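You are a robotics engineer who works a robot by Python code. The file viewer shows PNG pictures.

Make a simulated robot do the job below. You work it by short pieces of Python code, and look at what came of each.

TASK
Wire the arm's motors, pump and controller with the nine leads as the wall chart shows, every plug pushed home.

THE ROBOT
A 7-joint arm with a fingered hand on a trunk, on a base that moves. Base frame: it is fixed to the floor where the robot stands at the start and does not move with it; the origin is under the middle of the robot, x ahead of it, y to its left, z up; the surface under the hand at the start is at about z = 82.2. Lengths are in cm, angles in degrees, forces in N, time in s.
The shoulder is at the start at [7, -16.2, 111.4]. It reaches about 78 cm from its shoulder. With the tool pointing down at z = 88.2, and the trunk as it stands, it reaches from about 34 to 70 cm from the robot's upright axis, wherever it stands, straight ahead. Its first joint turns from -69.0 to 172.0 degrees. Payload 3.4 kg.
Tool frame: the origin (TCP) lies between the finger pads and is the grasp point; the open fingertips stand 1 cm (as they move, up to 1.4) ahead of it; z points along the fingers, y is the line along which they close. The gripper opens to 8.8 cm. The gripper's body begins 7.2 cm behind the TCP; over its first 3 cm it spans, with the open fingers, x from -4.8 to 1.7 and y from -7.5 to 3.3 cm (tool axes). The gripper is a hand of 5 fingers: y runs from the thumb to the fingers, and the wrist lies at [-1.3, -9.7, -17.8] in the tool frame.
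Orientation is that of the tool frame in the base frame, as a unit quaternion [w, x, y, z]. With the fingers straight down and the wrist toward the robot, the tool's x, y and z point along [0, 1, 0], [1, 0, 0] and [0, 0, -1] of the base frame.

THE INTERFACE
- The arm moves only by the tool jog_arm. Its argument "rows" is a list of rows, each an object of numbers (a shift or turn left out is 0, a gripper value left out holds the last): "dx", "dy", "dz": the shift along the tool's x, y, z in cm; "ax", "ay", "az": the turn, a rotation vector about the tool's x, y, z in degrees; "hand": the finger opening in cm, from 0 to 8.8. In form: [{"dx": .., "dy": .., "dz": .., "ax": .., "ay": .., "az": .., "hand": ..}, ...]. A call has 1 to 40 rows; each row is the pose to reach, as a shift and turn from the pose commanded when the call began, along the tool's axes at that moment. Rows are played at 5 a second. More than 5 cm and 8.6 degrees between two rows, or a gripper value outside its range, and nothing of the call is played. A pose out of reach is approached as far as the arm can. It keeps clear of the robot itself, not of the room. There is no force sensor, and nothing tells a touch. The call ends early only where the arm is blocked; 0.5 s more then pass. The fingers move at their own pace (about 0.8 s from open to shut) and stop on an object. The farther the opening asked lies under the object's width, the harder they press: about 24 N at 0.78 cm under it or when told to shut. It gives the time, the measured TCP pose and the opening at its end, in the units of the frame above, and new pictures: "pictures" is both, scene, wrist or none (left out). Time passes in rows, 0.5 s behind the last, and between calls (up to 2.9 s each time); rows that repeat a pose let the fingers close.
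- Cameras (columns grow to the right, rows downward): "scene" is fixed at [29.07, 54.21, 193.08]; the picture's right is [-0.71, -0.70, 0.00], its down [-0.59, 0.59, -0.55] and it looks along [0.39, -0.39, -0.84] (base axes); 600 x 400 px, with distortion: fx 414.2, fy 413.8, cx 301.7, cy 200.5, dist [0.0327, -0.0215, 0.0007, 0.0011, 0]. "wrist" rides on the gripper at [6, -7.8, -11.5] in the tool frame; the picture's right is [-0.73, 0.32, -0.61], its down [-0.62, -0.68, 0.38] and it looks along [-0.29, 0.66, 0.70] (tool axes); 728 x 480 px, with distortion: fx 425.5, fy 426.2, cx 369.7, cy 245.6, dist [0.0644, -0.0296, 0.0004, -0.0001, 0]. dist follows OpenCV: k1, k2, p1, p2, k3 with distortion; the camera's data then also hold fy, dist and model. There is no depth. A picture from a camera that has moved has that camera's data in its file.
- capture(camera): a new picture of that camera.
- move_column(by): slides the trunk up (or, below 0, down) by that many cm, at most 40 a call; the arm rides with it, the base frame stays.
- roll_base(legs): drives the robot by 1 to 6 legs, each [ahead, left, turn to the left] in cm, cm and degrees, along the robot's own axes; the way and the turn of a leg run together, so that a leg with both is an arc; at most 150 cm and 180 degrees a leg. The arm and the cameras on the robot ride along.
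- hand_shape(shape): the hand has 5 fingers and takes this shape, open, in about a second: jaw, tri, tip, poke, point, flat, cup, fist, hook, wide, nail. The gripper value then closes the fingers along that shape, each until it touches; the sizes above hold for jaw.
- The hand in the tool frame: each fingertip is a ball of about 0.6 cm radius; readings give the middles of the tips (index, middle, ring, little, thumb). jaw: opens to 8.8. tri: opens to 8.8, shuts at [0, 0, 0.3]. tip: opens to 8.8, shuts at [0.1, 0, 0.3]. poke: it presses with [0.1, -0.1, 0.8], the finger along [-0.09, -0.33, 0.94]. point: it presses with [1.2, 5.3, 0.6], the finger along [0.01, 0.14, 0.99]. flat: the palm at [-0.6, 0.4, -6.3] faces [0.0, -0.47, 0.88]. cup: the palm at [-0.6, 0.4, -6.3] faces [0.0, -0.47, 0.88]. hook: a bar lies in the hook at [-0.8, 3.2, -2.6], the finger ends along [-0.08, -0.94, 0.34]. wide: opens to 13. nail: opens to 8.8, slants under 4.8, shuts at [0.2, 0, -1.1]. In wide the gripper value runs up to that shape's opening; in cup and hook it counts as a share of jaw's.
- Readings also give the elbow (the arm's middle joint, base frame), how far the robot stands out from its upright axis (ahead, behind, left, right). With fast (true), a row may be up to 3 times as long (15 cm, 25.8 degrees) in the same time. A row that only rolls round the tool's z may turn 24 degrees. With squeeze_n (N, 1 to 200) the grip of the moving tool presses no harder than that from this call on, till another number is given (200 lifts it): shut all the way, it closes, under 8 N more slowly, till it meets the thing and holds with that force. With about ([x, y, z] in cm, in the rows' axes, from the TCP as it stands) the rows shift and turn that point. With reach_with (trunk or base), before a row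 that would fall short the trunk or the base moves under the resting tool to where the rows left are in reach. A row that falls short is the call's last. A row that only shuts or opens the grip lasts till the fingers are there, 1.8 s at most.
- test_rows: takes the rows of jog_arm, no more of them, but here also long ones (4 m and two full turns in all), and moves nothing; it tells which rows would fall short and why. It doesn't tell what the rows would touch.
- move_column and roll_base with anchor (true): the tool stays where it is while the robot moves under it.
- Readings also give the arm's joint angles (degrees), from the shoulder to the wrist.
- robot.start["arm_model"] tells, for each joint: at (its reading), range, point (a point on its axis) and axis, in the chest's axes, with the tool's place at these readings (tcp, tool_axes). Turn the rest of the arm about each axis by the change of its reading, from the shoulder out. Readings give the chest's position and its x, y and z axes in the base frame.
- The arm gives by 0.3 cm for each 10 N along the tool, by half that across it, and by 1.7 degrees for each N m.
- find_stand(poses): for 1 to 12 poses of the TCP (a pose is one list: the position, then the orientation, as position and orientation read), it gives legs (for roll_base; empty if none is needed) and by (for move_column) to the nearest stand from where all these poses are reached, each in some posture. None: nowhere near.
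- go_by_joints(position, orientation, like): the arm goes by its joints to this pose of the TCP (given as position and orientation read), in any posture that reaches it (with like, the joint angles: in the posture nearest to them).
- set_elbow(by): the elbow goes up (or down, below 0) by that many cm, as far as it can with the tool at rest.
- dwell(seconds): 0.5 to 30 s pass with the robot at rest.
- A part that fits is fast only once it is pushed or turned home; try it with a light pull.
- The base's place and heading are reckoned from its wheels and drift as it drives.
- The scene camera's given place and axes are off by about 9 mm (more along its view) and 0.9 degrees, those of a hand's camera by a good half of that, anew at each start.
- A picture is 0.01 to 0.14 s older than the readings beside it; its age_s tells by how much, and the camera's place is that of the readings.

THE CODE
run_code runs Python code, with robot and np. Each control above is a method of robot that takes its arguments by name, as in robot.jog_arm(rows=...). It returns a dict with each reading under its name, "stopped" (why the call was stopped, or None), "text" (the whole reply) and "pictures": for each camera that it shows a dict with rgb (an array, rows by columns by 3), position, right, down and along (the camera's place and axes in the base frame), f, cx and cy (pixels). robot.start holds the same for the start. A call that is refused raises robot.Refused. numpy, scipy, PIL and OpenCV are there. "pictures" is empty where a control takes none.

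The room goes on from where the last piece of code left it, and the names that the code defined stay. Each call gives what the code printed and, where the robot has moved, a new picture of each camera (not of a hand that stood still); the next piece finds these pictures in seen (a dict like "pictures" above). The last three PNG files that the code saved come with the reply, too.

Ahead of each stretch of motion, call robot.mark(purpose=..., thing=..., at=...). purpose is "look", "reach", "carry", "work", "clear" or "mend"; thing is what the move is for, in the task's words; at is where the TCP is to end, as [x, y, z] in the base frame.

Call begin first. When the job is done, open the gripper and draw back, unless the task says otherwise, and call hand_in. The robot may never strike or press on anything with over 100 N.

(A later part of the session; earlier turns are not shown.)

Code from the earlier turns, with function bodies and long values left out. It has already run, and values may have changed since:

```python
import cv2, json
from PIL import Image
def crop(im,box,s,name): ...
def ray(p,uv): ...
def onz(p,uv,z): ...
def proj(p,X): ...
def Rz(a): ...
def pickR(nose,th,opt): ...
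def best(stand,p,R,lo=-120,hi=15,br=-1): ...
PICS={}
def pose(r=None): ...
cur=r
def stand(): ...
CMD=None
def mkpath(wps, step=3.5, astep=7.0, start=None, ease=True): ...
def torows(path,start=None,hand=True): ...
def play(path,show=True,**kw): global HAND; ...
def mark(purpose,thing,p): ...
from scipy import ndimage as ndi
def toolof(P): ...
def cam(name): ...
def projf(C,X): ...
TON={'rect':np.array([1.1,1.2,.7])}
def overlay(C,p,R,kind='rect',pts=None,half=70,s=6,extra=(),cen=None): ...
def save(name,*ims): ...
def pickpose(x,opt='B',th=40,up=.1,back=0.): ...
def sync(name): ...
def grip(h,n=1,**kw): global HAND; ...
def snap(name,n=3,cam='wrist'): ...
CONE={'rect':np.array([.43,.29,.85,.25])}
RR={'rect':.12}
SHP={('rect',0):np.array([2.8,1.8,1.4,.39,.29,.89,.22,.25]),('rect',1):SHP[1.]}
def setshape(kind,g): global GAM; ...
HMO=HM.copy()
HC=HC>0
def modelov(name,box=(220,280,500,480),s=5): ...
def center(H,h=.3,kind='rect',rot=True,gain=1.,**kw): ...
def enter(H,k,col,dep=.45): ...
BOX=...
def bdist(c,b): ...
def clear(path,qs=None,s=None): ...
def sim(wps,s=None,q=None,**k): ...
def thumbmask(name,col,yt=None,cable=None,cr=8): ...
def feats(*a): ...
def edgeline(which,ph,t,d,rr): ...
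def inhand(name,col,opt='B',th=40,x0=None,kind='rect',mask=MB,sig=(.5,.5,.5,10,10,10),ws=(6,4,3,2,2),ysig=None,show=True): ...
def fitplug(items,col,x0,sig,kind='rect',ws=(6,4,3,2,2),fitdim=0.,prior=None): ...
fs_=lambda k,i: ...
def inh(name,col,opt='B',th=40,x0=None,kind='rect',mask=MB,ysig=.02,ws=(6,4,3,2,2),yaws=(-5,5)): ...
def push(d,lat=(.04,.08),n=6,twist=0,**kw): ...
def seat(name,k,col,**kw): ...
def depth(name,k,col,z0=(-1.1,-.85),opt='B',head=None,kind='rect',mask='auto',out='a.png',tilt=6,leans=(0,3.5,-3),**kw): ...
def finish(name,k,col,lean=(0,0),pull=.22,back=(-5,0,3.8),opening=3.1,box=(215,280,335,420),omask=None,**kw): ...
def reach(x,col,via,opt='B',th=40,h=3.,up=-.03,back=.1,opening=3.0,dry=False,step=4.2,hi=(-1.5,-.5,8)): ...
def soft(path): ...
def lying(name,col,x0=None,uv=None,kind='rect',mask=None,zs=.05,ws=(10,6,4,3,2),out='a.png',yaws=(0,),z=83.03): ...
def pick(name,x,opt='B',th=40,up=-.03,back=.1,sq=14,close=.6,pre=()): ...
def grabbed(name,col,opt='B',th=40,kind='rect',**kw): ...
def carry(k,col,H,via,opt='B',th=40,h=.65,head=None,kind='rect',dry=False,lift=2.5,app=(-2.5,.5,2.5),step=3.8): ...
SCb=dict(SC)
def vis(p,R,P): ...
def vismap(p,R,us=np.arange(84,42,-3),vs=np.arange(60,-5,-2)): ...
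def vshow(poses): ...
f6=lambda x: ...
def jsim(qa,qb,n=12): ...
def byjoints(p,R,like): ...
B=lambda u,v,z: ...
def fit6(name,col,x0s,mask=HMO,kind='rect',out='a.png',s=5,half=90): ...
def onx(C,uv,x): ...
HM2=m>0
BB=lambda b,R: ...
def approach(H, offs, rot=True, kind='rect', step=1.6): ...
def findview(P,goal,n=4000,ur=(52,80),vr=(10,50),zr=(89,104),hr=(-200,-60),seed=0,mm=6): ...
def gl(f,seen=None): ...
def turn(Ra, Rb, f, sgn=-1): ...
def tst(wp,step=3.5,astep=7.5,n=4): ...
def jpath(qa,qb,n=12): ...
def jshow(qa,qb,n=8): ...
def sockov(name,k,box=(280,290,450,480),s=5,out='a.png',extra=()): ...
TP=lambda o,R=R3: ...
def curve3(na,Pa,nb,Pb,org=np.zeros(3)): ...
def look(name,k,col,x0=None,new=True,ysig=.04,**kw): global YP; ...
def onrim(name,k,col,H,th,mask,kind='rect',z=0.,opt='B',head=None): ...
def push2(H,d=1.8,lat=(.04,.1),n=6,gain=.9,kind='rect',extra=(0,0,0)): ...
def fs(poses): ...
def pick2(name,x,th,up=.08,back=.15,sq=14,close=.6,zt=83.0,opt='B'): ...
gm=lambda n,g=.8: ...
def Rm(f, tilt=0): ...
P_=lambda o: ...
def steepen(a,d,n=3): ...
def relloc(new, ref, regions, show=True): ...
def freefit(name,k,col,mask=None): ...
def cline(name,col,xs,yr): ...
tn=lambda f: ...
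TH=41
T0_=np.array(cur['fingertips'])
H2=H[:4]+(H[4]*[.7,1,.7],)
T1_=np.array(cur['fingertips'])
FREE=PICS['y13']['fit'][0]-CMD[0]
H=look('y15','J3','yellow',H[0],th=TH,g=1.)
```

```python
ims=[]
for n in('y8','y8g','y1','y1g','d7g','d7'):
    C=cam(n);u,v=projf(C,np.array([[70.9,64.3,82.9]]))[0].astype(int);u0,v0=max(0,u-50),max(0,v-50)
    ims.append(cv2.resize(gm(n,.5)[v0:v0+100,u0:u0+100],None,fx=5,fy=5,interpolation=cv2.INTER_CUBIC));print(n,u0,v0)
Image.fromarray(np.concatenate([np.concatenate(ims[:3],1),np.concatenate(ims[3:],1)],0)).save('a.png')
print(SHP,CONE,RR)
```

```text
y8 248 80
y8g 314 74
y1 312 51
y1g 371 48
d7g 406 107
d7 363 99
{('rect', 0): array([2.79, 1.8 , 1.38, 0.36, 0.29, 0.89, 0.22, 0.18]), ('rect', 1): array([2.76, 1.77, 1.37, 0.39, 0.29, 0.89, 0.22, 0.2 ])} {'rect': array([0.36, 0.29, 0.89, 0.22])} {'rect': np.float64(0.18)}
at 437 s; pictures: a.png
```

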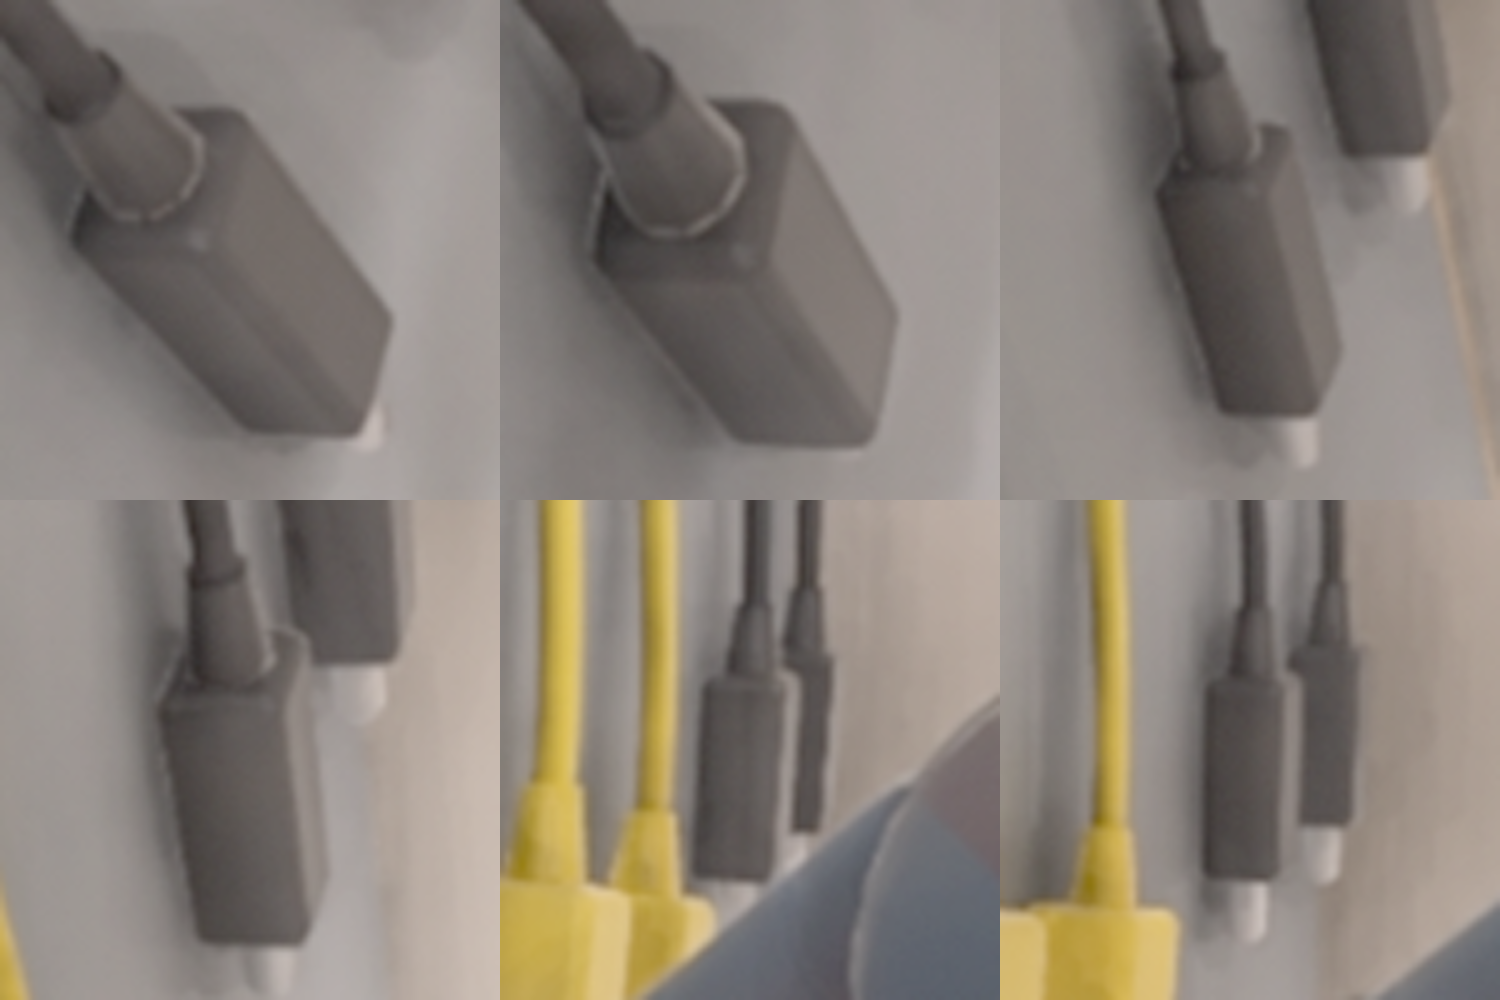

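```python
SHP[('blk',0)]=np.array([3.0,1.15,1.15,.38,.29,.89,.22,.15]);TON['blk']=np.array([1.0,.55,.55]);setshape('blk',0)
NS=['y8','y8g','y1','y1g','d7','e2','e1']
def mk(i): return lambda x:(x[:3]+x[4+3*i:7+3*i],Rz(x[3]))
items=[(cam(n),mk(i),None) for i,n in enumerate(NS)]
x0=np.r_[70.8,64.3,82.9,-2,np.zeros(3*len(NS))];sig=np.r_[1,1,1,10,np.full(3*len(NS),.1)]
for ws in((8,6,4),(4,3,2,2)):
    x,sh,qq,pts,sd=fitplug(items,'black',x0,sig,'blk',ws=ws,fitdim=.15 if ws[0]==4 else 0.);x0=x
print(x[:4],sh,qq);print(x[4:].reshape(-1,3))
SHP[('blk',0)]=sh.copy();setshape('blk',0)
ims=[]
for i,n in enumerate(NS[:6]):
    p_,R_=mk(i)(x);ims.append(overlay(cam(n),p_,R_,'blk',pts=pts[i],half=50,s=5))
Image.fromarray(((np.concatenate([np.concatenate(ims[:3],1),np.concatenate(ims[3:],1)],0)/255.)**.6*255).astype(np.uint8)).save('a.png');xk1=x[:4].copy()
```

```text
[71.37 64.5  82.67 -4.04] [2.87 1.23 1.2  0.41 0.24 0.88 0.22 0.22] (982, 0.127)
[[ 0.05 -0.16 -0.15]
 [ 0.1  -0.17  0.03]
 [ 0.1   0.16 -0.05]
 [ 0.17 -0.04  0.05]
 [-0.12  0.09  0.07]
 [-0.2   0.1   0.04]
 [-0.1   0.02  0.01]]
at 437 s; pictures: a.png
```

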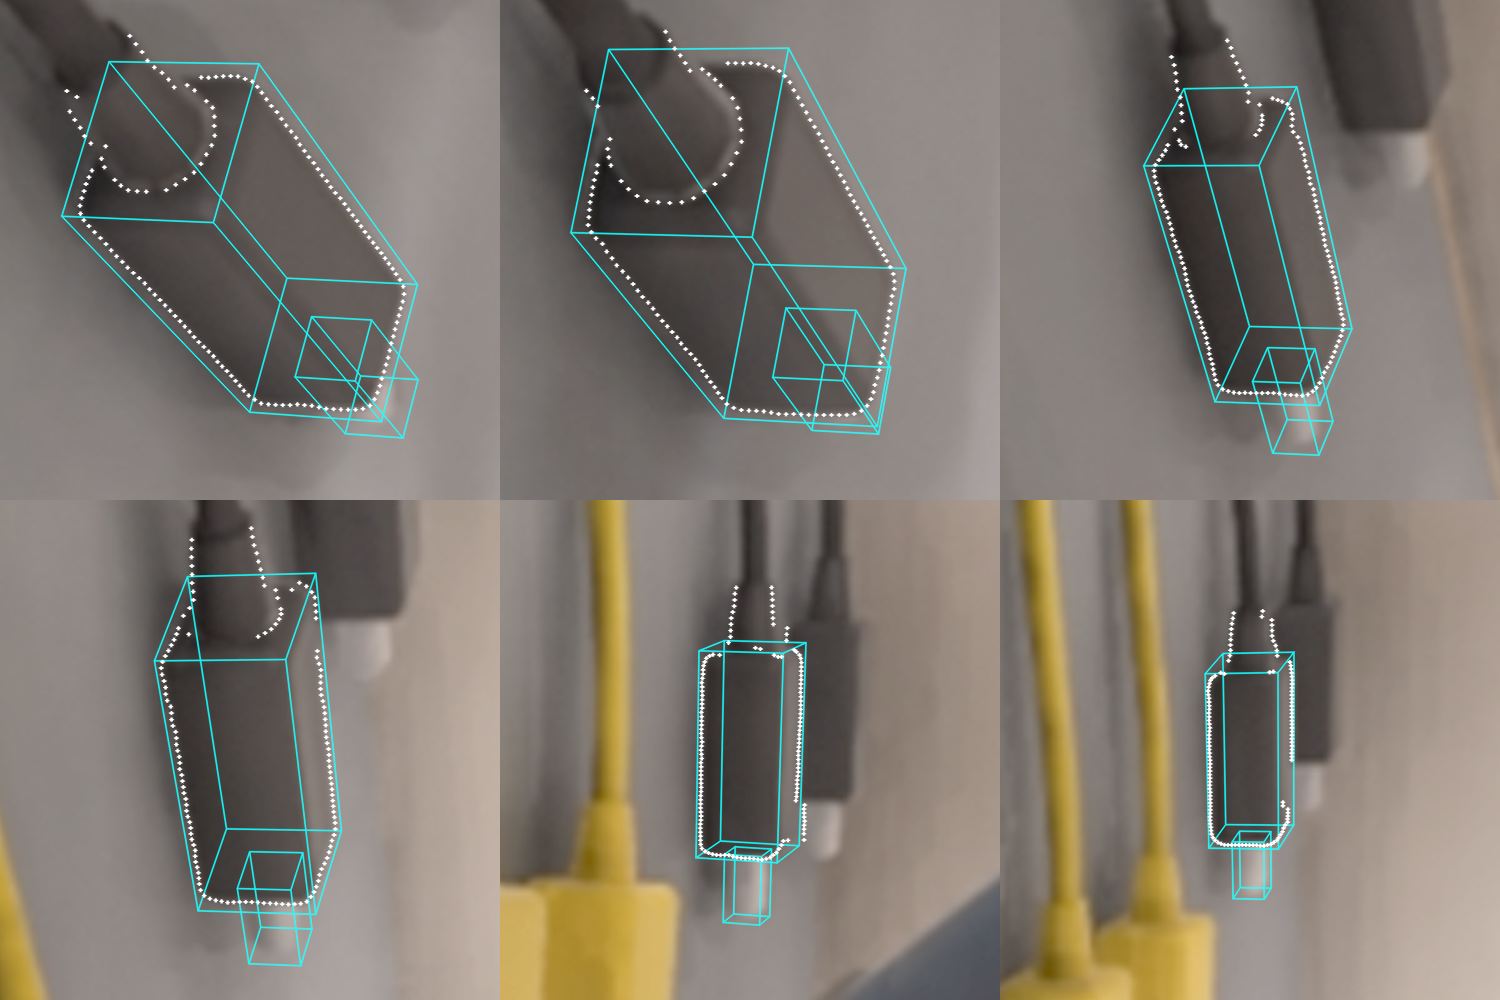

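```python
SHP[('blk',0)]=np.array([2.8,1.2,1.19,.39,.26,.88,.21,.2]);TON['blk']=np.array([.95,.55,.55]);setshape('blk',0)
def wallov(C,im,s=2,g=1.,vs=(72,73,74,75)):
    o=cv2.resize(im,None,fx=s,fy=s,interpolation=cv2.INTER_CUBIC).copy()
    for v,c in zip(vs,((255,0,0),(0,255,0),(0,0,255),(255,255,0))):
        X=np.array([[100.3,v,z] for z in np.arange(82.3,150,2.)]);X=X[(X-C['position'])@C['along']>3]
        for e in projf(C,X) if 'tips' in C else proj(C,X):
            if abs(e).max()<3000: cv2.circle(o,tuple(int(a) for a in((e+.5)*s-.5).round()),1,c,-1)
    return o
def enh(im): 
    g=cv2.GaussianBlur(im.astype(np.float32),(0,0),1.2).mean(2);d=g-cv2.GaussianBlur(g,(0,0),20);return np.repeat((128+d*7).clip(0,255).astype(np.uint8)[...,None],3,2)
im=np.mean([robot.capture(camera='scene')['pictures']['scene']['rgb'] for i in range(10)],0).astype(np.uint8)
save('a.png',wallov(cam('d8'),enh(PICS['d8']['rgb']))[300:960,400:1200]);save('b.png',wallov(SCb,enh(im),4)[:1700,:1000])
C=cam('y8')
for uv in((335,0),(370,72),(400,140),(428,195)): print(onz(C,uv,82.25))
crop(gm('y8',.6),(300,0,460,220),4,'c.png')
```

```text
[72.34 70.98 82.25]
[77.21 70.96 82.25]
[84.18 70.59 82.25]
[94.96 70.57 82.25]
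at 437 s; pictures: a.png, b.png, c.png
```

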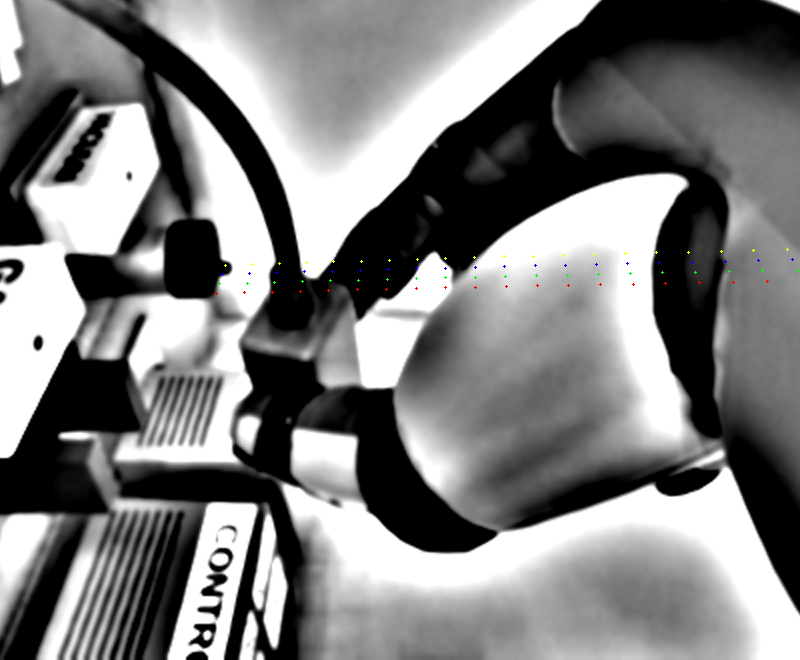

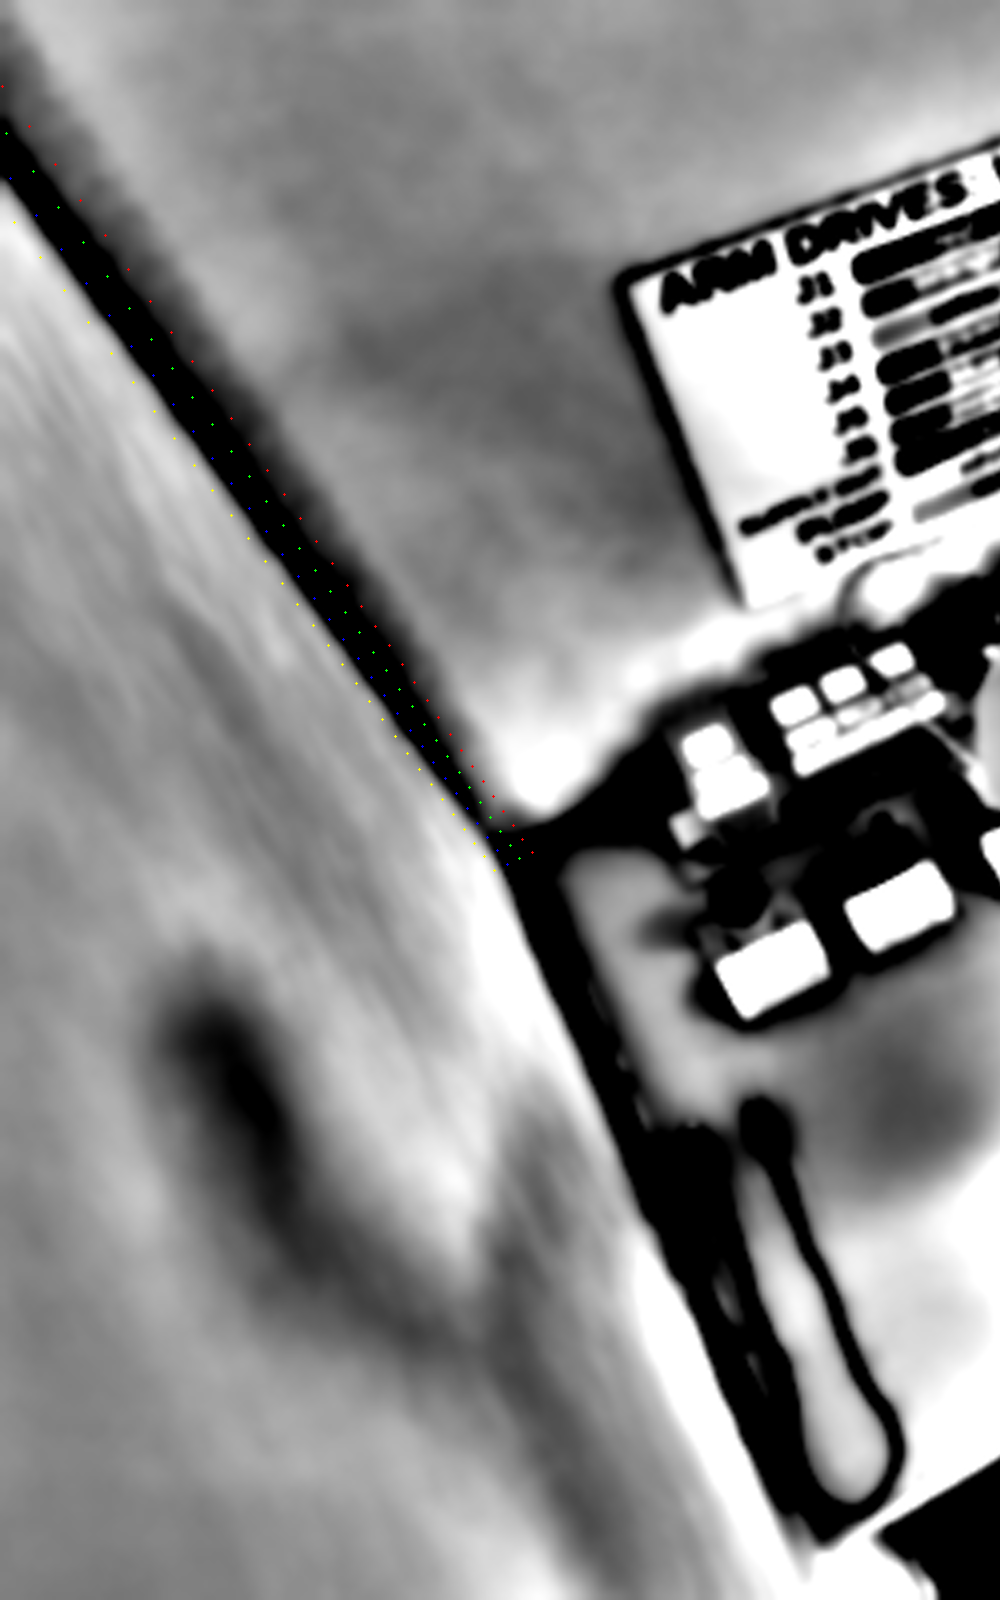

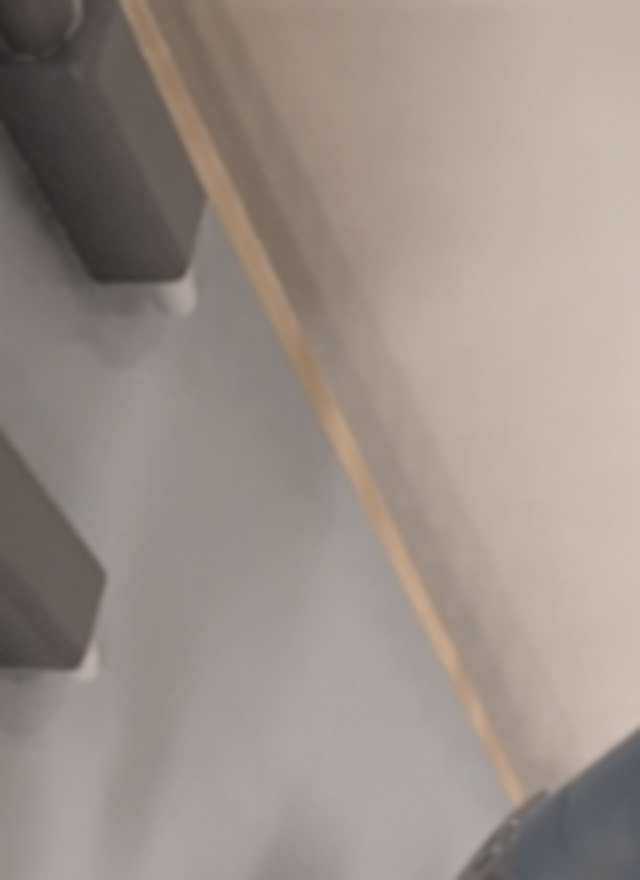

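```python
def wallim(n,v,ur=(66,90),zr=(84,100),s=6):
    C=cam(n);U,Z=np.meshgrid(np.arange(*ur,1/s),np.arange(zr[1],zr[0],-1/s));X=np.stack([U.ravel(),0*U.ravel()+v,Z.ravel()],1);uv=projf(C,X).reshape(U.shape+(2,)).astype(np.float32)
    g=np.log(C['rgb'].astype(np.float32).mean(2)+5);ok=(~ndi.binary_dilation(HMO,iterations=6)).astype(np.float32);ok[:3]=0;ok[-3:]=0;ok[:,:3]=0;ok[:,-3:]=0
    a=cv2.remap(g,uv[...,0],uv[...,1],cv2.INTER_LINEAR);m=cv2.remap(ok,uv[...,0],uv[...,1],cv2.INTER_LINEAR)>.99;m&=((X-C['position'])@C['along']>2).reshape(U.shape)
    B=lambda s_:cv2.GaussianBlur(a*m,(0,0),s_)/(cv2.GaussianBlur(m.astype(np.float32),(0,0),s_)+1e-6)
    return (B(1.5)-B(6))*m,ndi.binary_erosion(m,iterations=6)
for pr in(('y1','y8'),('y1g','y8g'),('d7','y1'),('d7g','y8g'),('e2','y1g')):
    o=[]
    for v in np.arange(70,78.1,.5):
        a,ma=wallim(pr[0],v);b,mb=wallim(pr[1],v);m=ma&mb;o.append(np.corrcoef(a[m],b[m])[0,1] if m.sum()>200 else np.nan)
    print(pr,m.sum(),np.round(o,2),70+.5*np.nanargmax(o))
save('a.png',*[(wallim(n,73.)[0]*4000+128).clip(0,255).astype(np.uint8).repeat(3,0).repeat(3,1) for n in('y1','y8','d7')])
save('b.png',cv2.resize(gm('d8',1.)[250:370,260:420],None,fx=5,fy=5,interpolation=cv2.INTER_CUBIC),cv2.resize(gm('e1',1.)[150:270,340:500],None,fx=5,fy=5,interpolation=cv2.INTER_CUBIC))
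```

```text
('y1', 'y8') 1564 [0.64 0.64 0.66 0.66 0.66 0.66 0.64 0.62 0.61 0.62 0.63 0.63 0.64 0.64 0.63 0.57 0.5 ] 72.0
('y1g', 'y8g') 92 [0.73 0.74 0.74 0.72 0.69 0.65 0.62 0.59 0.56 0.5  0.48 0.44 0.49 0.5   nan  nan  nan] 70.5
Traceback (most recent call last):
  File "code318", line 11, in <module>
    print(pr,m.sum(),np.round(o,2),70+.5*np.nanargmax(o))
                                         ~~~~~~~~~~~~^^^
ValueError: All-NaN slice encountered
at 437 s; pictures: none, as the robot has not moved
```

```python
ims=[]
for n in('d8','e1','d4','d6','y8g','d7g'):
    C=cam(n);X=np.array([[100.3,73,z] for z in(85,95,105,115)]);print(n,C['position'].round(1),projf(C,X).round().tolist(),vis(*(PICS[n].get('fit') or toolof(PICS[n])),X))
    im=PICS[n]['rgb'].astype(np.float32);o=((im-im[~HMO].mean()*.6)*2).clip(0,255).astype(np.uint8).copy()
    for e in projf(C,np.array([[100.3,73,z] for z in np.arange(83,140,4.)])):
        if abs(e).max()<2000: cv2.circle(o,tuple(int(a) for a in e.round()),1,(255,0,0),-1)
    ims.append(o[:,230:])
Image.fromarray(np.concatenate([np.concatenate(ims[:3],1),np.concatenate(ims[3:],1)],0)).save('a.png')
```

```text
d8 [ 60.8  29.3 100.7] [[328.0, 291.0], [398.0, 289.0], [473.0, 287.0], [553.0, 285.0]] [False False False False]
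e1 [56.6 29.5 97.6] [[425.0, 294.0], [497.0, 305.0], [578.0, 318.0], [673.0, 332.0]] [False False False False]
d4 [52.7 10.1 93.6] [[532.0, -21.0], [611.0, -53.0], [703.0, -90.0], [809.0, -129.0]] [False False False False]
d6 [60.7 29.7 92. ] [[600.0, 296.0], [707.0, 289.0], [844.0, 279.0], [998.0, 265.0]] [False False False False]
y8g [58.6 59.  88.1] [[499.0, 165.0], [618.0, 170.0], [763.0, 176.0], [930.0, 185.0]] [False False False False]
d7g [64.9 34.5 88. ] [[477.0, 409.0], [578.0, 434.0], [698.0, 464.0], [836.0, 497.0]] [False False False False]
at 437 s; pictures: a.png
```

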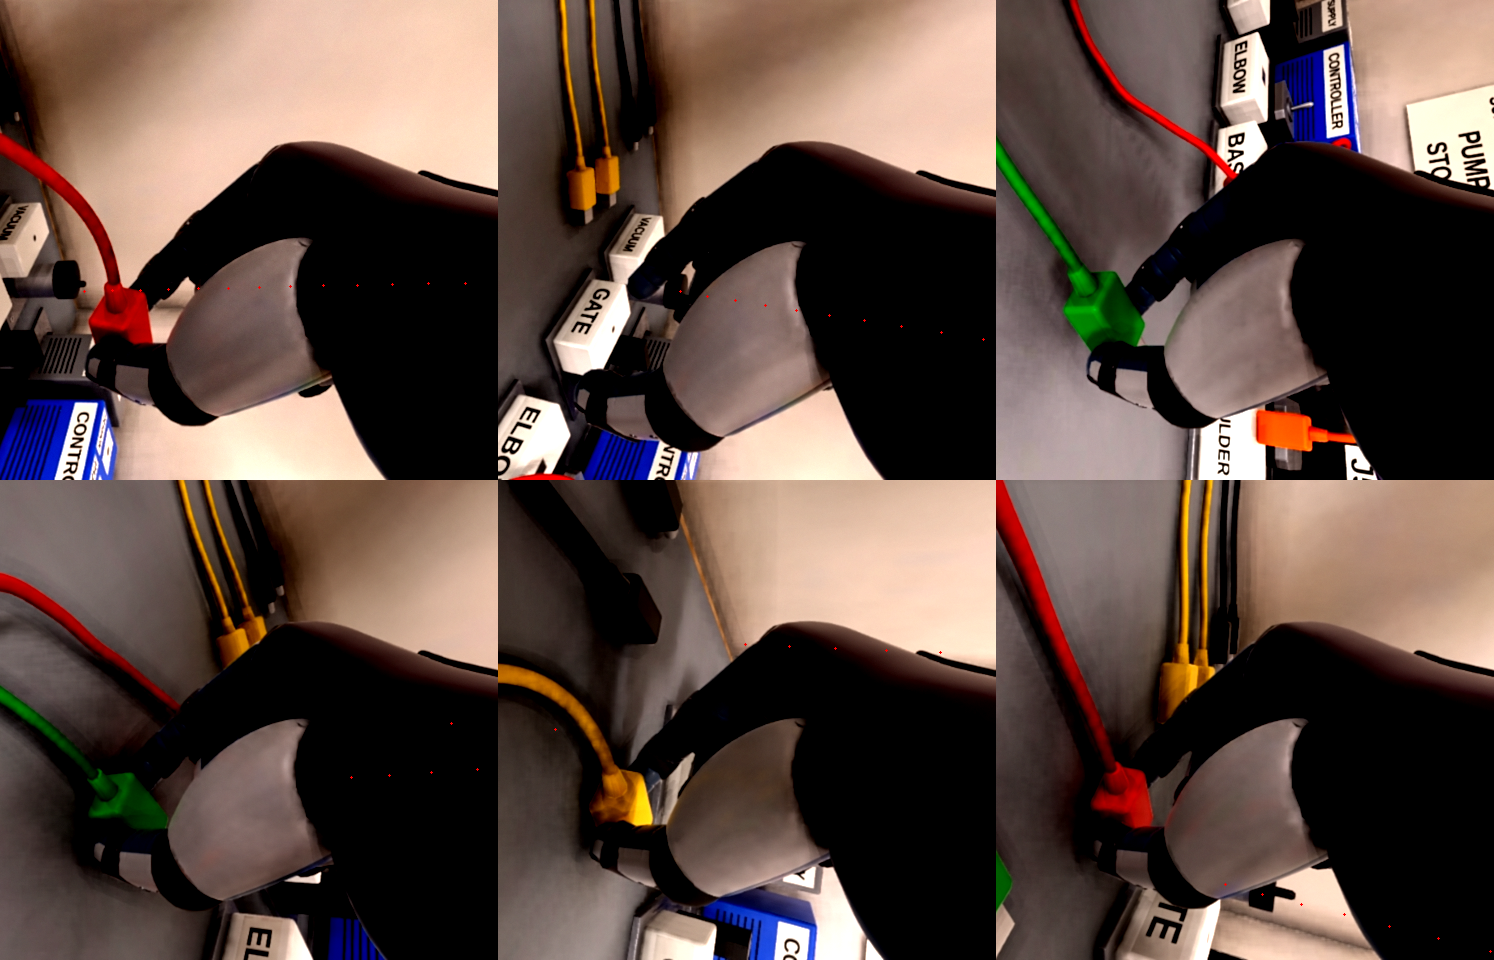

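```python
save('a.png',cv2.resize(gm('d7g',1.)[390:480,430:640],None,fx=5,fy=5,interpolation=cv2.INTER_CUBIC))
save('b.png',cv2.resize(((im if False else np.mean([robot.capture(camera='scene')['pictures']['scene']['rgb'] for i in range(8)],0))[60:240,20:160]-110).clip(0,127).astype(np.uint8)*2,None,fx=5,fy=5,interpolation=cv2.INTER_CUBIC))
def bear(C,uv):
    d=ray(C,uv);o=np.array(C['position']);return o[:2],d[:2]/np.linalg.norm(d[:2])
for n,uv in(('d7g',(474,433)),('d7g',(600,466)),('d8',(390,307))):
    o,d=bear(cam(n),uv);print(n,[(u,round(float(o[1]+(u-o[0])*d[1]/d[0]),1)) for u in(100.3,102,104)])
for uv in((122,208),(60,121),(15,61)):
    o,d=bear(SCb,uv);print('scene',o,[(u,round(float(o[1]+(u-o[0])*d[1]/d[0]),1)) for u in(100.3,102,104)])
```

```text
d7g [(100.3, 69.5), (102, 71.2), (104, 73.2)]
d7g [(100.3, 69.7), (102, 71.4), (104, 73.4)]
d8 [(100.3, 69.5), (102, 71.3), (104, 73.3)]
scene [14.77 60.03] [(100.3, 73.7), (102, 74.0), (104, 74.3)]
scene [14.77 60.03] [(100.3, 73.6), (102, 73.9), (104, 74.2)]
scene [14.77 60.03] [(100.3, 73.9), (102, 74.2), (104, 74.5)]
at 437 s; pictures: a.png, b.png
```

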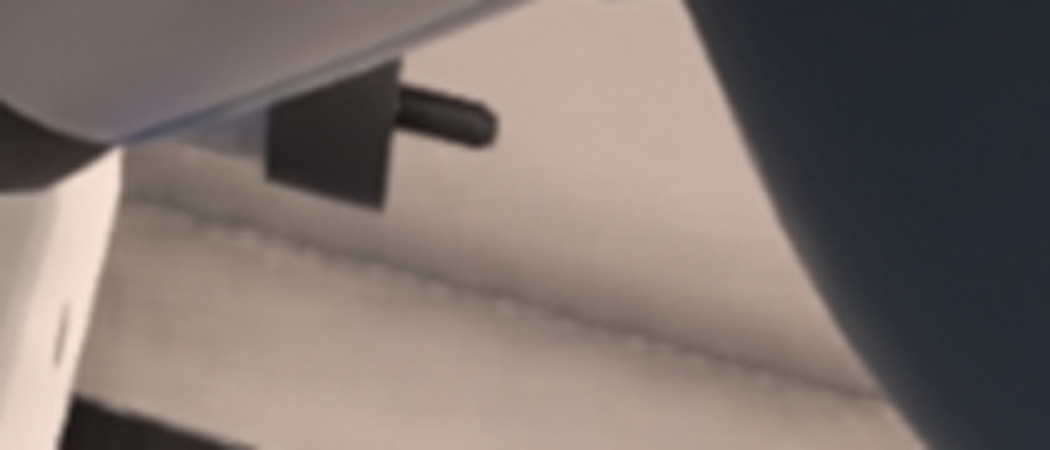

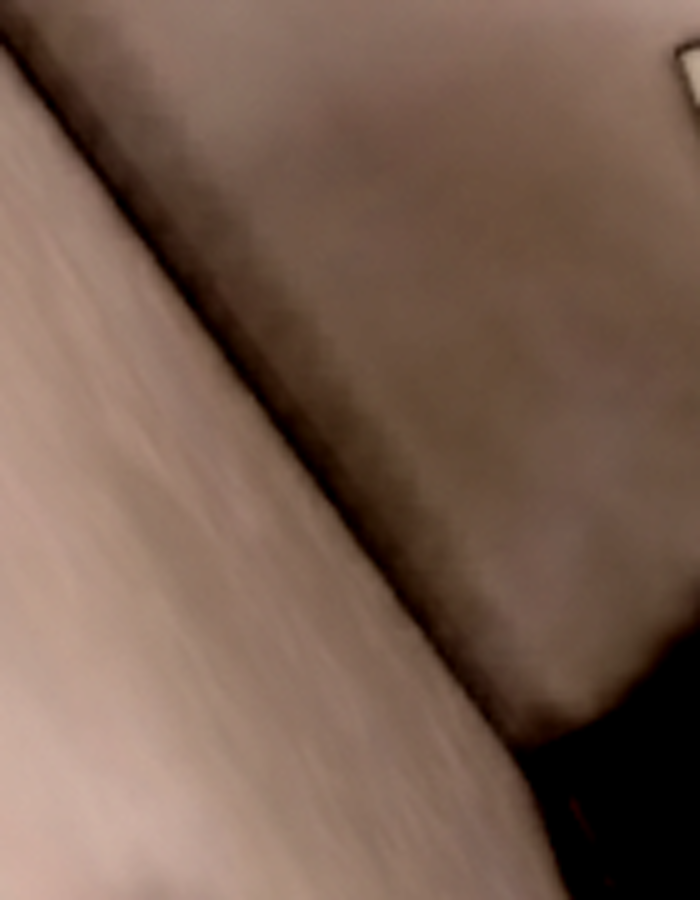

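```python
BOX['lwall']=((0,73.0,0),(130,100,300));BOX['wall']=((102.,-300,0),(130,300,300))
NS2=['y8','y1','e2','e1'];offs={n:x_ for n,x_ in zip(NS,x0[4:].reshape(-1,3))}
items=[(cam(n),(lambda n:lambda x:(x[:3]+offs[n],Rz(x[3])))(n),None) for n in NS2]
x,sh,qq,pts,sd=fitplug(items,'black',np.array([71.5,68.9,82.67,-2.]),[1,1,.05,10],'blk',ws=(6,4,3,2));print(x,qq,sd);xk2=x.copy()
save('a.png',*[overlay(cam(n),x[:3]+offs[n],Rz(x[3]),'blk',pts=pts[i],half=40,s=4) for i,n in enumerate(NS2)])
sync('y16z');p,R=CMD
xk=np.array([71.2,68.45,82.95,0]);pg,Rg=pickpose(xk,'B',41,0,.1)
wp=[((85,23,99.5),pickR(-160,-35,'B')),((77,35,98.5),pickR(-112,-5,'B')),((71.5,50,94.5),pickR(-55,25,'B')),((70.5,63,89.5),pickR(-10,38,'B'),2.4),(pg+[0,-1,3.6],Rg,2.3),(pg+[0,-.8,3.],Rg,2.3)]
tst(wp+[(pg,Rg)],4,8,4)
```

```text
[71.76 69.04 82.65 -3.93] (515, 0.222) [0.01 0.01 0.   0.23]
sim: 30 rows worst 0.0 0.0 min margin 0.0 max step 28.0 end [  53.   10. -126.   65.  -20.  -43.   70.] -108
clear: {'table': (1.5, 'thb2', 29), 'lwall': (0.3, 'idx', 29)}
would fall short: row 29 (row 29: the arm would meet the robot's body; short by 2.0 cm and 265.0 degrees; another posture of the arm reaches the last pose; with reach_with the robot looks for a place from which the rows are in reach)
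  best margins [26, 22, 17, 14, 9, 6, 3, 5, 8, 13, 19, 25, 31, 38, 43]
   [  5.  16.  23.  88. -31. -65. 114.] -17
   [ -9.  26.  18. 106. -10. -72.  99.] -36
   [-13.  35.   6. 115.  -1. -78.  87.] -49
   [ 16.  63. -50. 119.  12. -81. 101.] -86
   [  76.   46. -132.  119.   14.  -81.  115.] -119
   [  72.   31. -132.  111.    9.  -80.   93.] -116
   [  67.   24. -131.  100.   -4.  -68.   77.] -114
   [  58.   13. -128.   75.  -16.  -48.   68.] -111
at 437 s; pictures: scene, wrist, a.png
```

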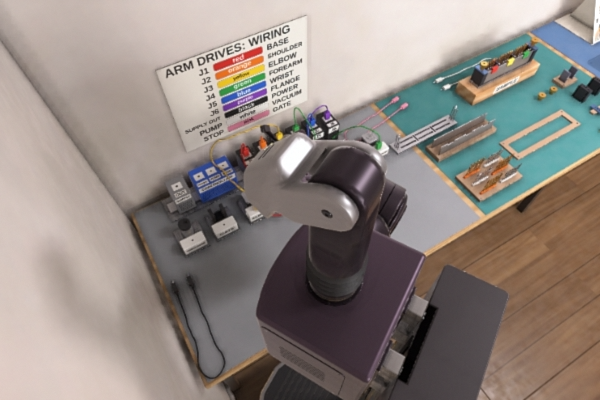

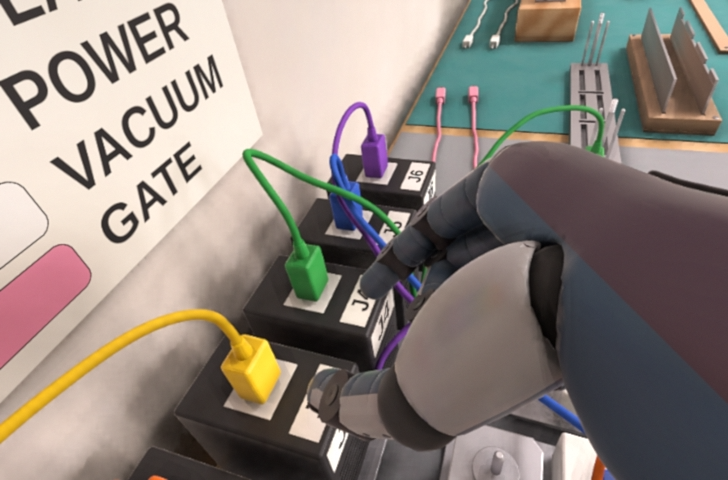

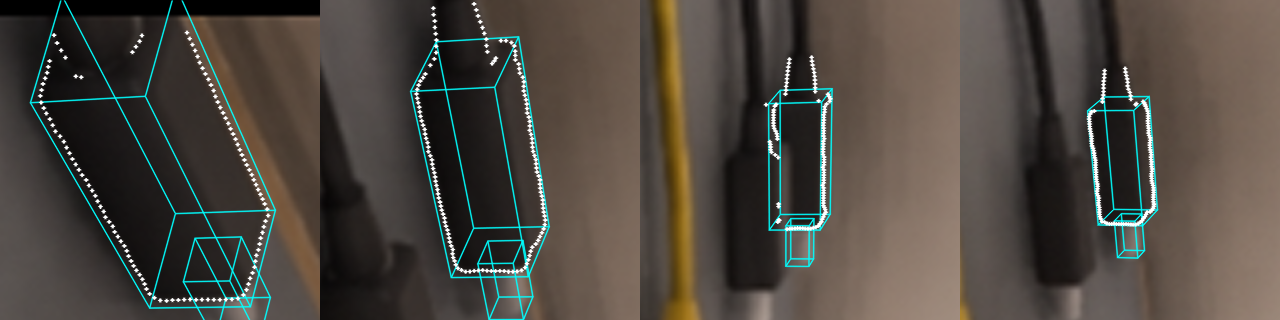

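```python
xk=np.array([71.3,68.6,82.95,-2]);pg,Rg=pickpose(xk,'B',41,0,.1);P2=pg+[0,-1.2,3.2]
for P1,hd,th in(((78,25,98.5),-140,-22),((74,27,97),-120,-10),((72,30,96),-100,0)):
    wl=[((85,21.5,99),pickR(-165,-38,'B')),(P1,pickR(hd,th,'B'))];o=sim(wl,step=4,astep=8);ql=o[-1][0];print(robot.test_rows(rows=torows(mkpath(wl,4,8),hand=False))['text'].split('\n')[0])
    for sw_ in(-15,-30,-45):
        m,qh,sw=best(stand(),P2,Rg,lo=sw_,hi=sw_+1);print('  ',sw_,round(float(m)),qh.round(),P_(jpath(ql,qh,7)))
```

```text
sim: 7 rows worst 0.0 0.0 min margin 7.2 max step 8.0 end [-21.  31.  16. 116.   1. -74.  89.] -49
clear: {}
every row is in reach
   -15 29 [  9.   6. -35.  77. -12. -31. -28.] [(78.0, 25.0, 98.5), (77.5, 29.9, 94.2), (76.7, 35.4, 90.6), (75.8, 41.3, 87.9), (74.9, 47.5, 86.1), (73.8, 54.0, 85.2), (72.6, 60.7, 85.3), (71.0, 67.4, 86.3)]
   -30 35 [ 15.  12. -48.  77. -17. -33. -10.] [(78.0, 25.0, 98.5), (77.8, 30.7, 94.4), (77.2, 36.8, 91.0), (76.4, 43.1, 88.6), (75.3, 49.4, 86.9), (74.1, 55.7, 86.1), (72.7, 61.7, 85.9), (71.0, 67.4, 86.3)]
   -45 40 [ 22.  17. -62.  77. -19. -36.   7.] [(78.0, 25.0, 98.5), (78.0, 31.7, 94.5), (77.6, 38.6, 91.4), (76.6, 45.4, 89.2), (75.4, 51.9, 87.8), (73.9, 57.8, 86.9), (72.4, 63.0, 86.5), (71.0, 67.4, 86.3)]
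sim: 10 rows worst 0.0 0.0 min margin 8.6 max step 8.0 end [-28.  40.  10. 121.   6. -72.  79.] -63
clear: {}
every row is in reach
   -15 29 [  9.   6. -35.  77. -12. -31. -28.] [(74.0, 27.0, 97.0), (73.7, 30.5, 93.0), (73.3, 34.9, 89.5), (73.0, 40.2, 86.8), (72.7, 46.2, 85.1), (72.4, 52.9, 84.3), (71.9, 60.0, 84.8), (71.0, 67.4, 86.3)]
   -30 35 [ 15.  12. -48.  77. -17. -33. -10.] [(74.0, 27.0, 97.0), (73.8, 31.1, 93.0), (73.6, 36.0, 89.7), (73.3, 41.7, 87.2), (72.9, 47.9, 85.6), (72.5, 54.3, 84.9), (71.9, 60.9, 85.2), (71.0, 67.4, 86.3)]
   -45 40 [ 22.  17. -62.  77. -19. -36.   7.] [(74.0, 27.0, 97.0), (73.9, 31.9, 93.0), (73.6, 37.6, 89.8), (73.2, 43.7, 87.5), (72.7, 50.0, 86.1), (72.1, 56.2, 85.5), (71.5, 62.0, 85.6), (71.0, 67.4, 86.3)]
sim: 13 rows worst 0.0 0.0 min margin 10.1 max step 7.0 end [-26.  48.  -2. 123.   6. -71.  70.] -72
clear: {}
every row is in reach
   -15 29 [  9.   6. -35.  77. -12. -31. -28.] [(72.0, 30.0, 96.0), (72.1, 32.6, 92.5), (72.2, 36.2, 89.4), (72.2, 40.9, 86.8), (72.2, 46.5, 85.1), (72.0, 52.9, 84.4), (71.7, 59.9, 84.7), (71.0, 67.4, 86.3)]
   -30 35 [ 15.  12. -48.  77. -17. -33. -10.] [(72.0, 30.0, 96.0), (72.1, 33.0, 92.5), (72.1, 37.0, 89.4), (72.1, 41.9, 87.0), (72.1, 47.6, 85.4), (72.0, 53.9, 84.7), (71.6, 60.6, 85.0), (71.0, 67.4, 86.3)]
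   -45 40 [ 22.  17. -62.  77. -19. -36.   7.] [(72.0, 30.0, 96.0), (72.0, 33.6, 92.4), (72.0, 38.1, 89.3), (71.9, 43.4, 87.0), (71.7, 49.3, 85.6), (71.5, 55.4, 85.0), (71.3, 61.5, 85.3), (71.0, 67.4, 86.3)]
at 437 s; pictures: scene, wrist
```

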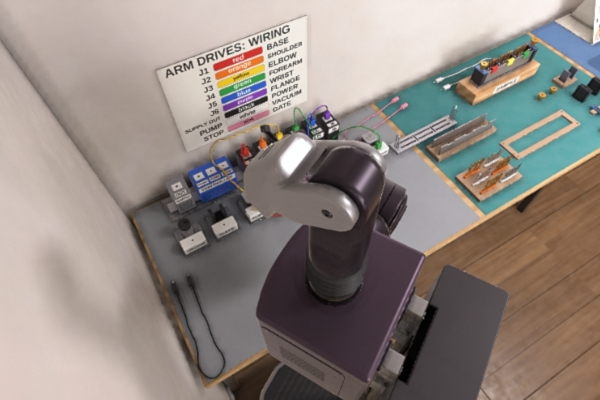

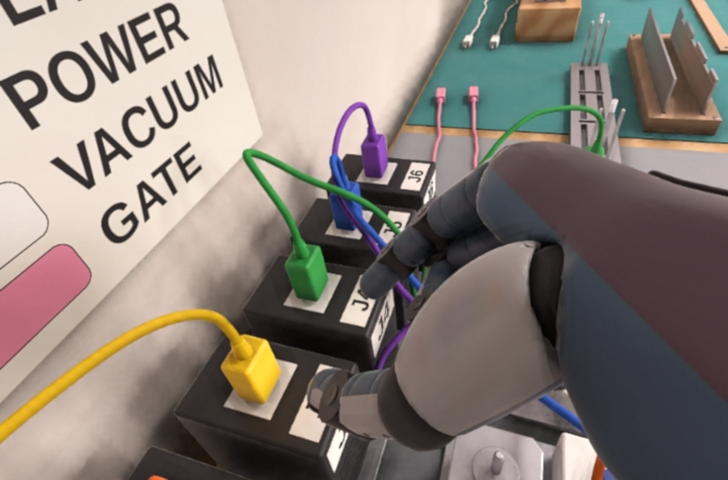

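```python
mark('reach','black lead plug',pg)
wl=[((85,21.5,99),pickR(-165,-38,'B'),2.8),((74,27,97),pickR(-120,-10,'B'),2.3)];play(mkpath(wl,4,8));snap('k0',n=2)
P2=pg+[0,-1.2,3.8];m,qh,sw=best(stand(),P2,Rg,lo=-45,hi=-44);o=jpath(cur['joint angles'],qh,8);print(P_(o))
assert min(a[0][2] for a in o)>85.2 and max(a[0][0] for a in o)<75
byjoints(P2,Rg,qh);snap('k1',n=5);print(cur['joint angles'],PICS['k1']['tips'])
x=lying('k1','black',np.array([71.4,68.7,82.85,-4]),kind='blk',mask=HM2,yaws=(0,-5,5),zs=.3);save('b.png',gm('k0'));save('c.png',cv2.resize(gm('k1',.6),None,fx=1.6,fy=1.6,interpolation=cv2.INTER_CUBIC))
```

```text
t 440.0 p [74.11 27.2  96.67] w 2.18 q [-24.8, 31.6, 13.0, 120.0, 4.0, -73.2, 69.8] stop None
  err [ 0.11  0.2  -0.33] [ 0.04 -0.21  0.  ]
[(74.0, 27.4, 96.5), (74.3, 32.6, 93.5), (74.3, 38.1, 91.0), (74.0, 43.7, 89.2), (73.6, 49.2, 88.0), (73.0, 54.5, 87.2), (72.3, 59.3, 86.9), (71.6, 63.6, 86.8), (71.0, 67.4, 86.9)]
t 443.0 p [70.93 67.39 86.97] w 2.18 q [20.8, 16.6, -60.0, 78.3, -17.8, -37.2, 3.9] stop None
  err [-0.09 -0.02  0.02] 0.21561382532333973
[20.8, 16.6, -60.0, 78.3, -17.8, -37.2, 3.9] [[-0.07  1.71  0.27]
 [-0.79 -0.26 -4.01]
 [-2.08 -0.59 -4.61]
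 [-3.09 -0.71 -5.15]
 [-0.05 -1.8   0.25]]
k1 black [71.61 68.61 82.59 -4.33] (156, 0.232) [0.03 0.02 0.02 0.19] [(-4, (156, 0.237)), (-4, (156, 0.232)), (-4, (156, 0.236))]
at 443 s; pictures: scene, wrist, a.png, b.png, c.png
```

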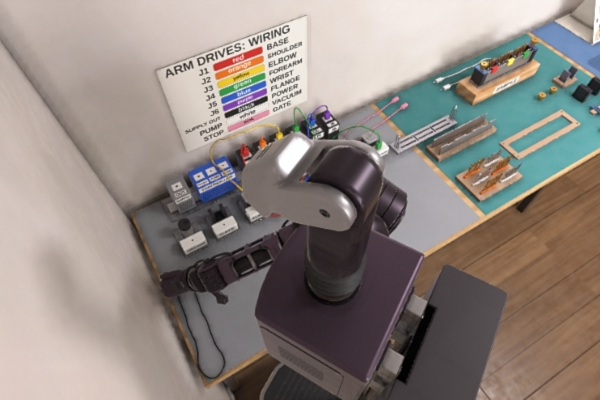

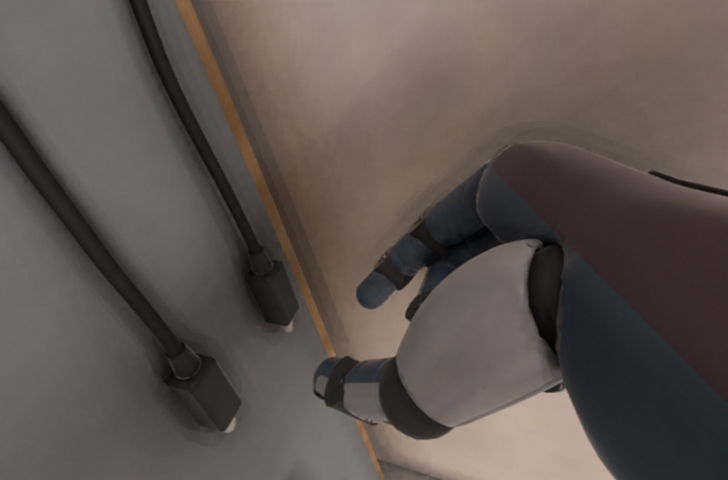

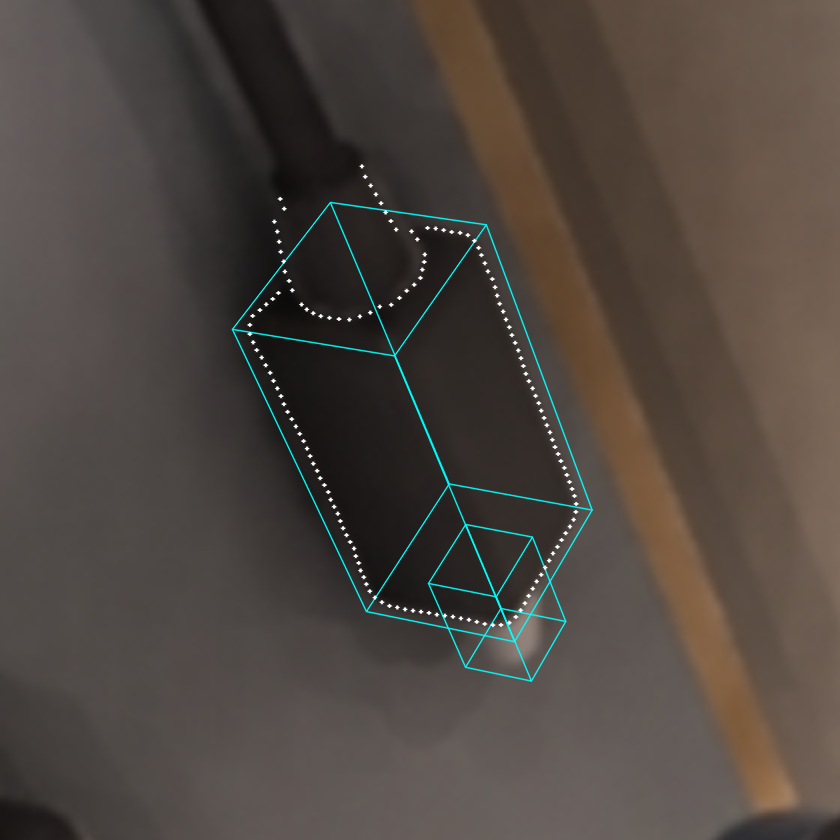

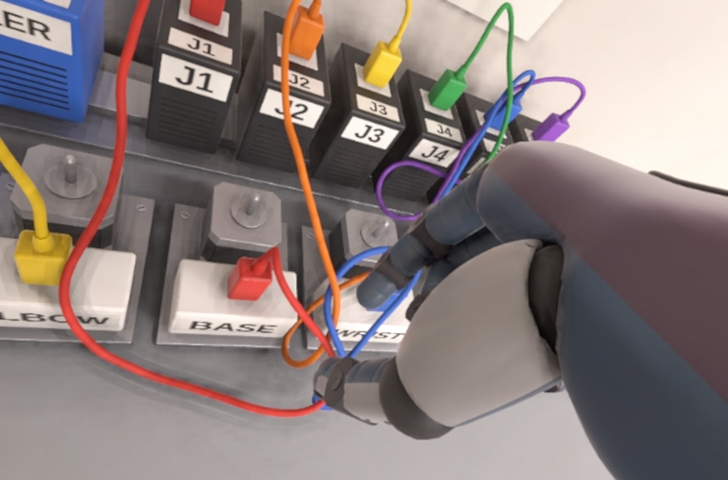

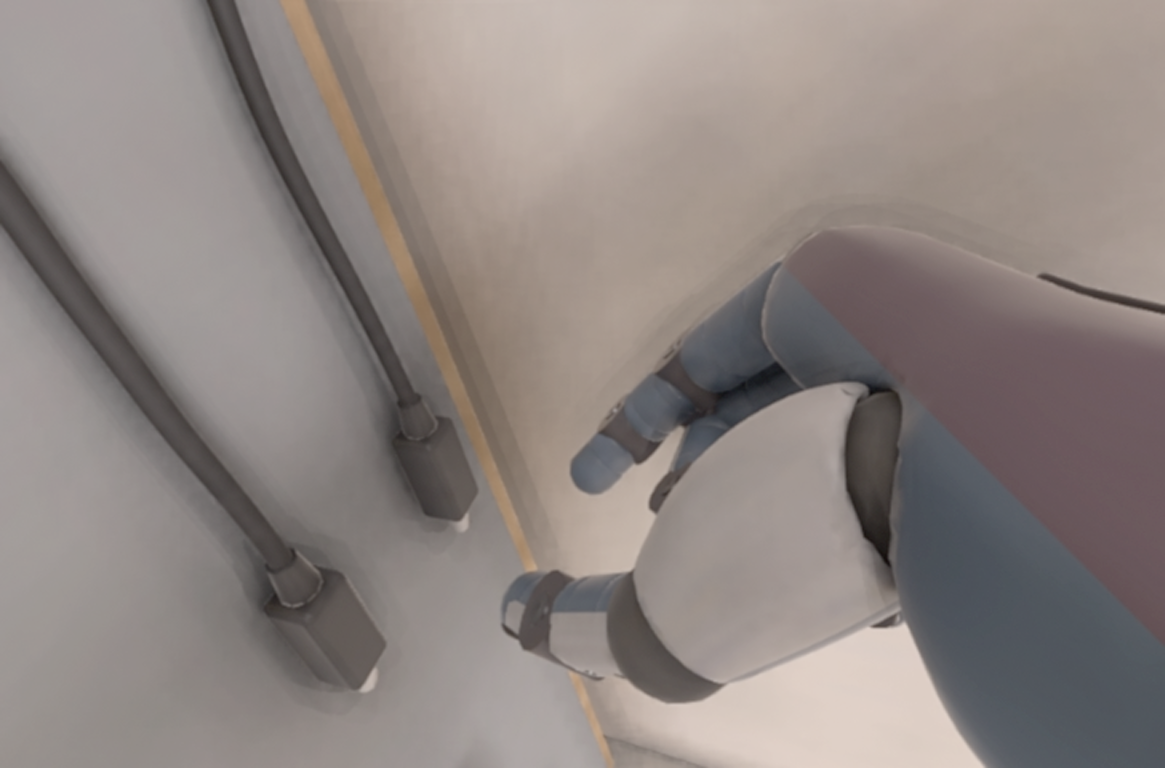

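```python
SHP[('blk',0)]=np.array([2.75,1.18,1.17,.385,.26,.87,.21,.2]);TON['blk']=np.array([.93,.54,.54]);setshape('blk',0)
sync('k1');C=cam('k1');d=x[:3]-C['position'];xk=x.copy();xk[:3]+=d*(82.83-x[2])/d[2];xk[1]-=.1;xk[3]=-3.5;print(xk)
TH=41;p,R=pickpose(xk,'B',TH,.12,.15)
path=soft(mkpath([(p+[0,-.3,1.8],R),(p+[0,0,.6],R),(p,R)],1.8,6));t=robot.test_rows(rows=torows(path,hand=False))['text'].split('\n')[0];print(t)
if t.startswith('every'):
    play(path);snap('k2');grip(.4,squeeze_n=12);print(pose()[0]-CMD[0]);snap('k2g',n=5)
    save('a.png',*[cv2.resize(gm(n,.5)[250:400,290:420],None,fx=5,fy=5,interpolation=cv2.INTER_CUBIC) for n in('k2','k2g')])
```

```text
[71.28 68.3  82.83 -3.5 ]
every row is in reach
t 444.2 p [70.84 68.33 83.12] w 2.18 q [19.8, 9.6, -56.8, 64.0, -27.1, -29.3, 9.3] stop None
  err [-0.12  0.02 -0.03] [0.14 0.14 0.29]
t 445.0 p [70.84 68.39 83.15] w 1.06 q [19.8, 9.6, -56.8, 64.1, -27.2, -29.2, 9.4] stop None
  tips [-0.03, 1.27, 0.41] [0.01, -1.13, 0.18]
[-0.11  0.07 -0.  ]
at 445 s; pictures: scene, wrist, a.png
```

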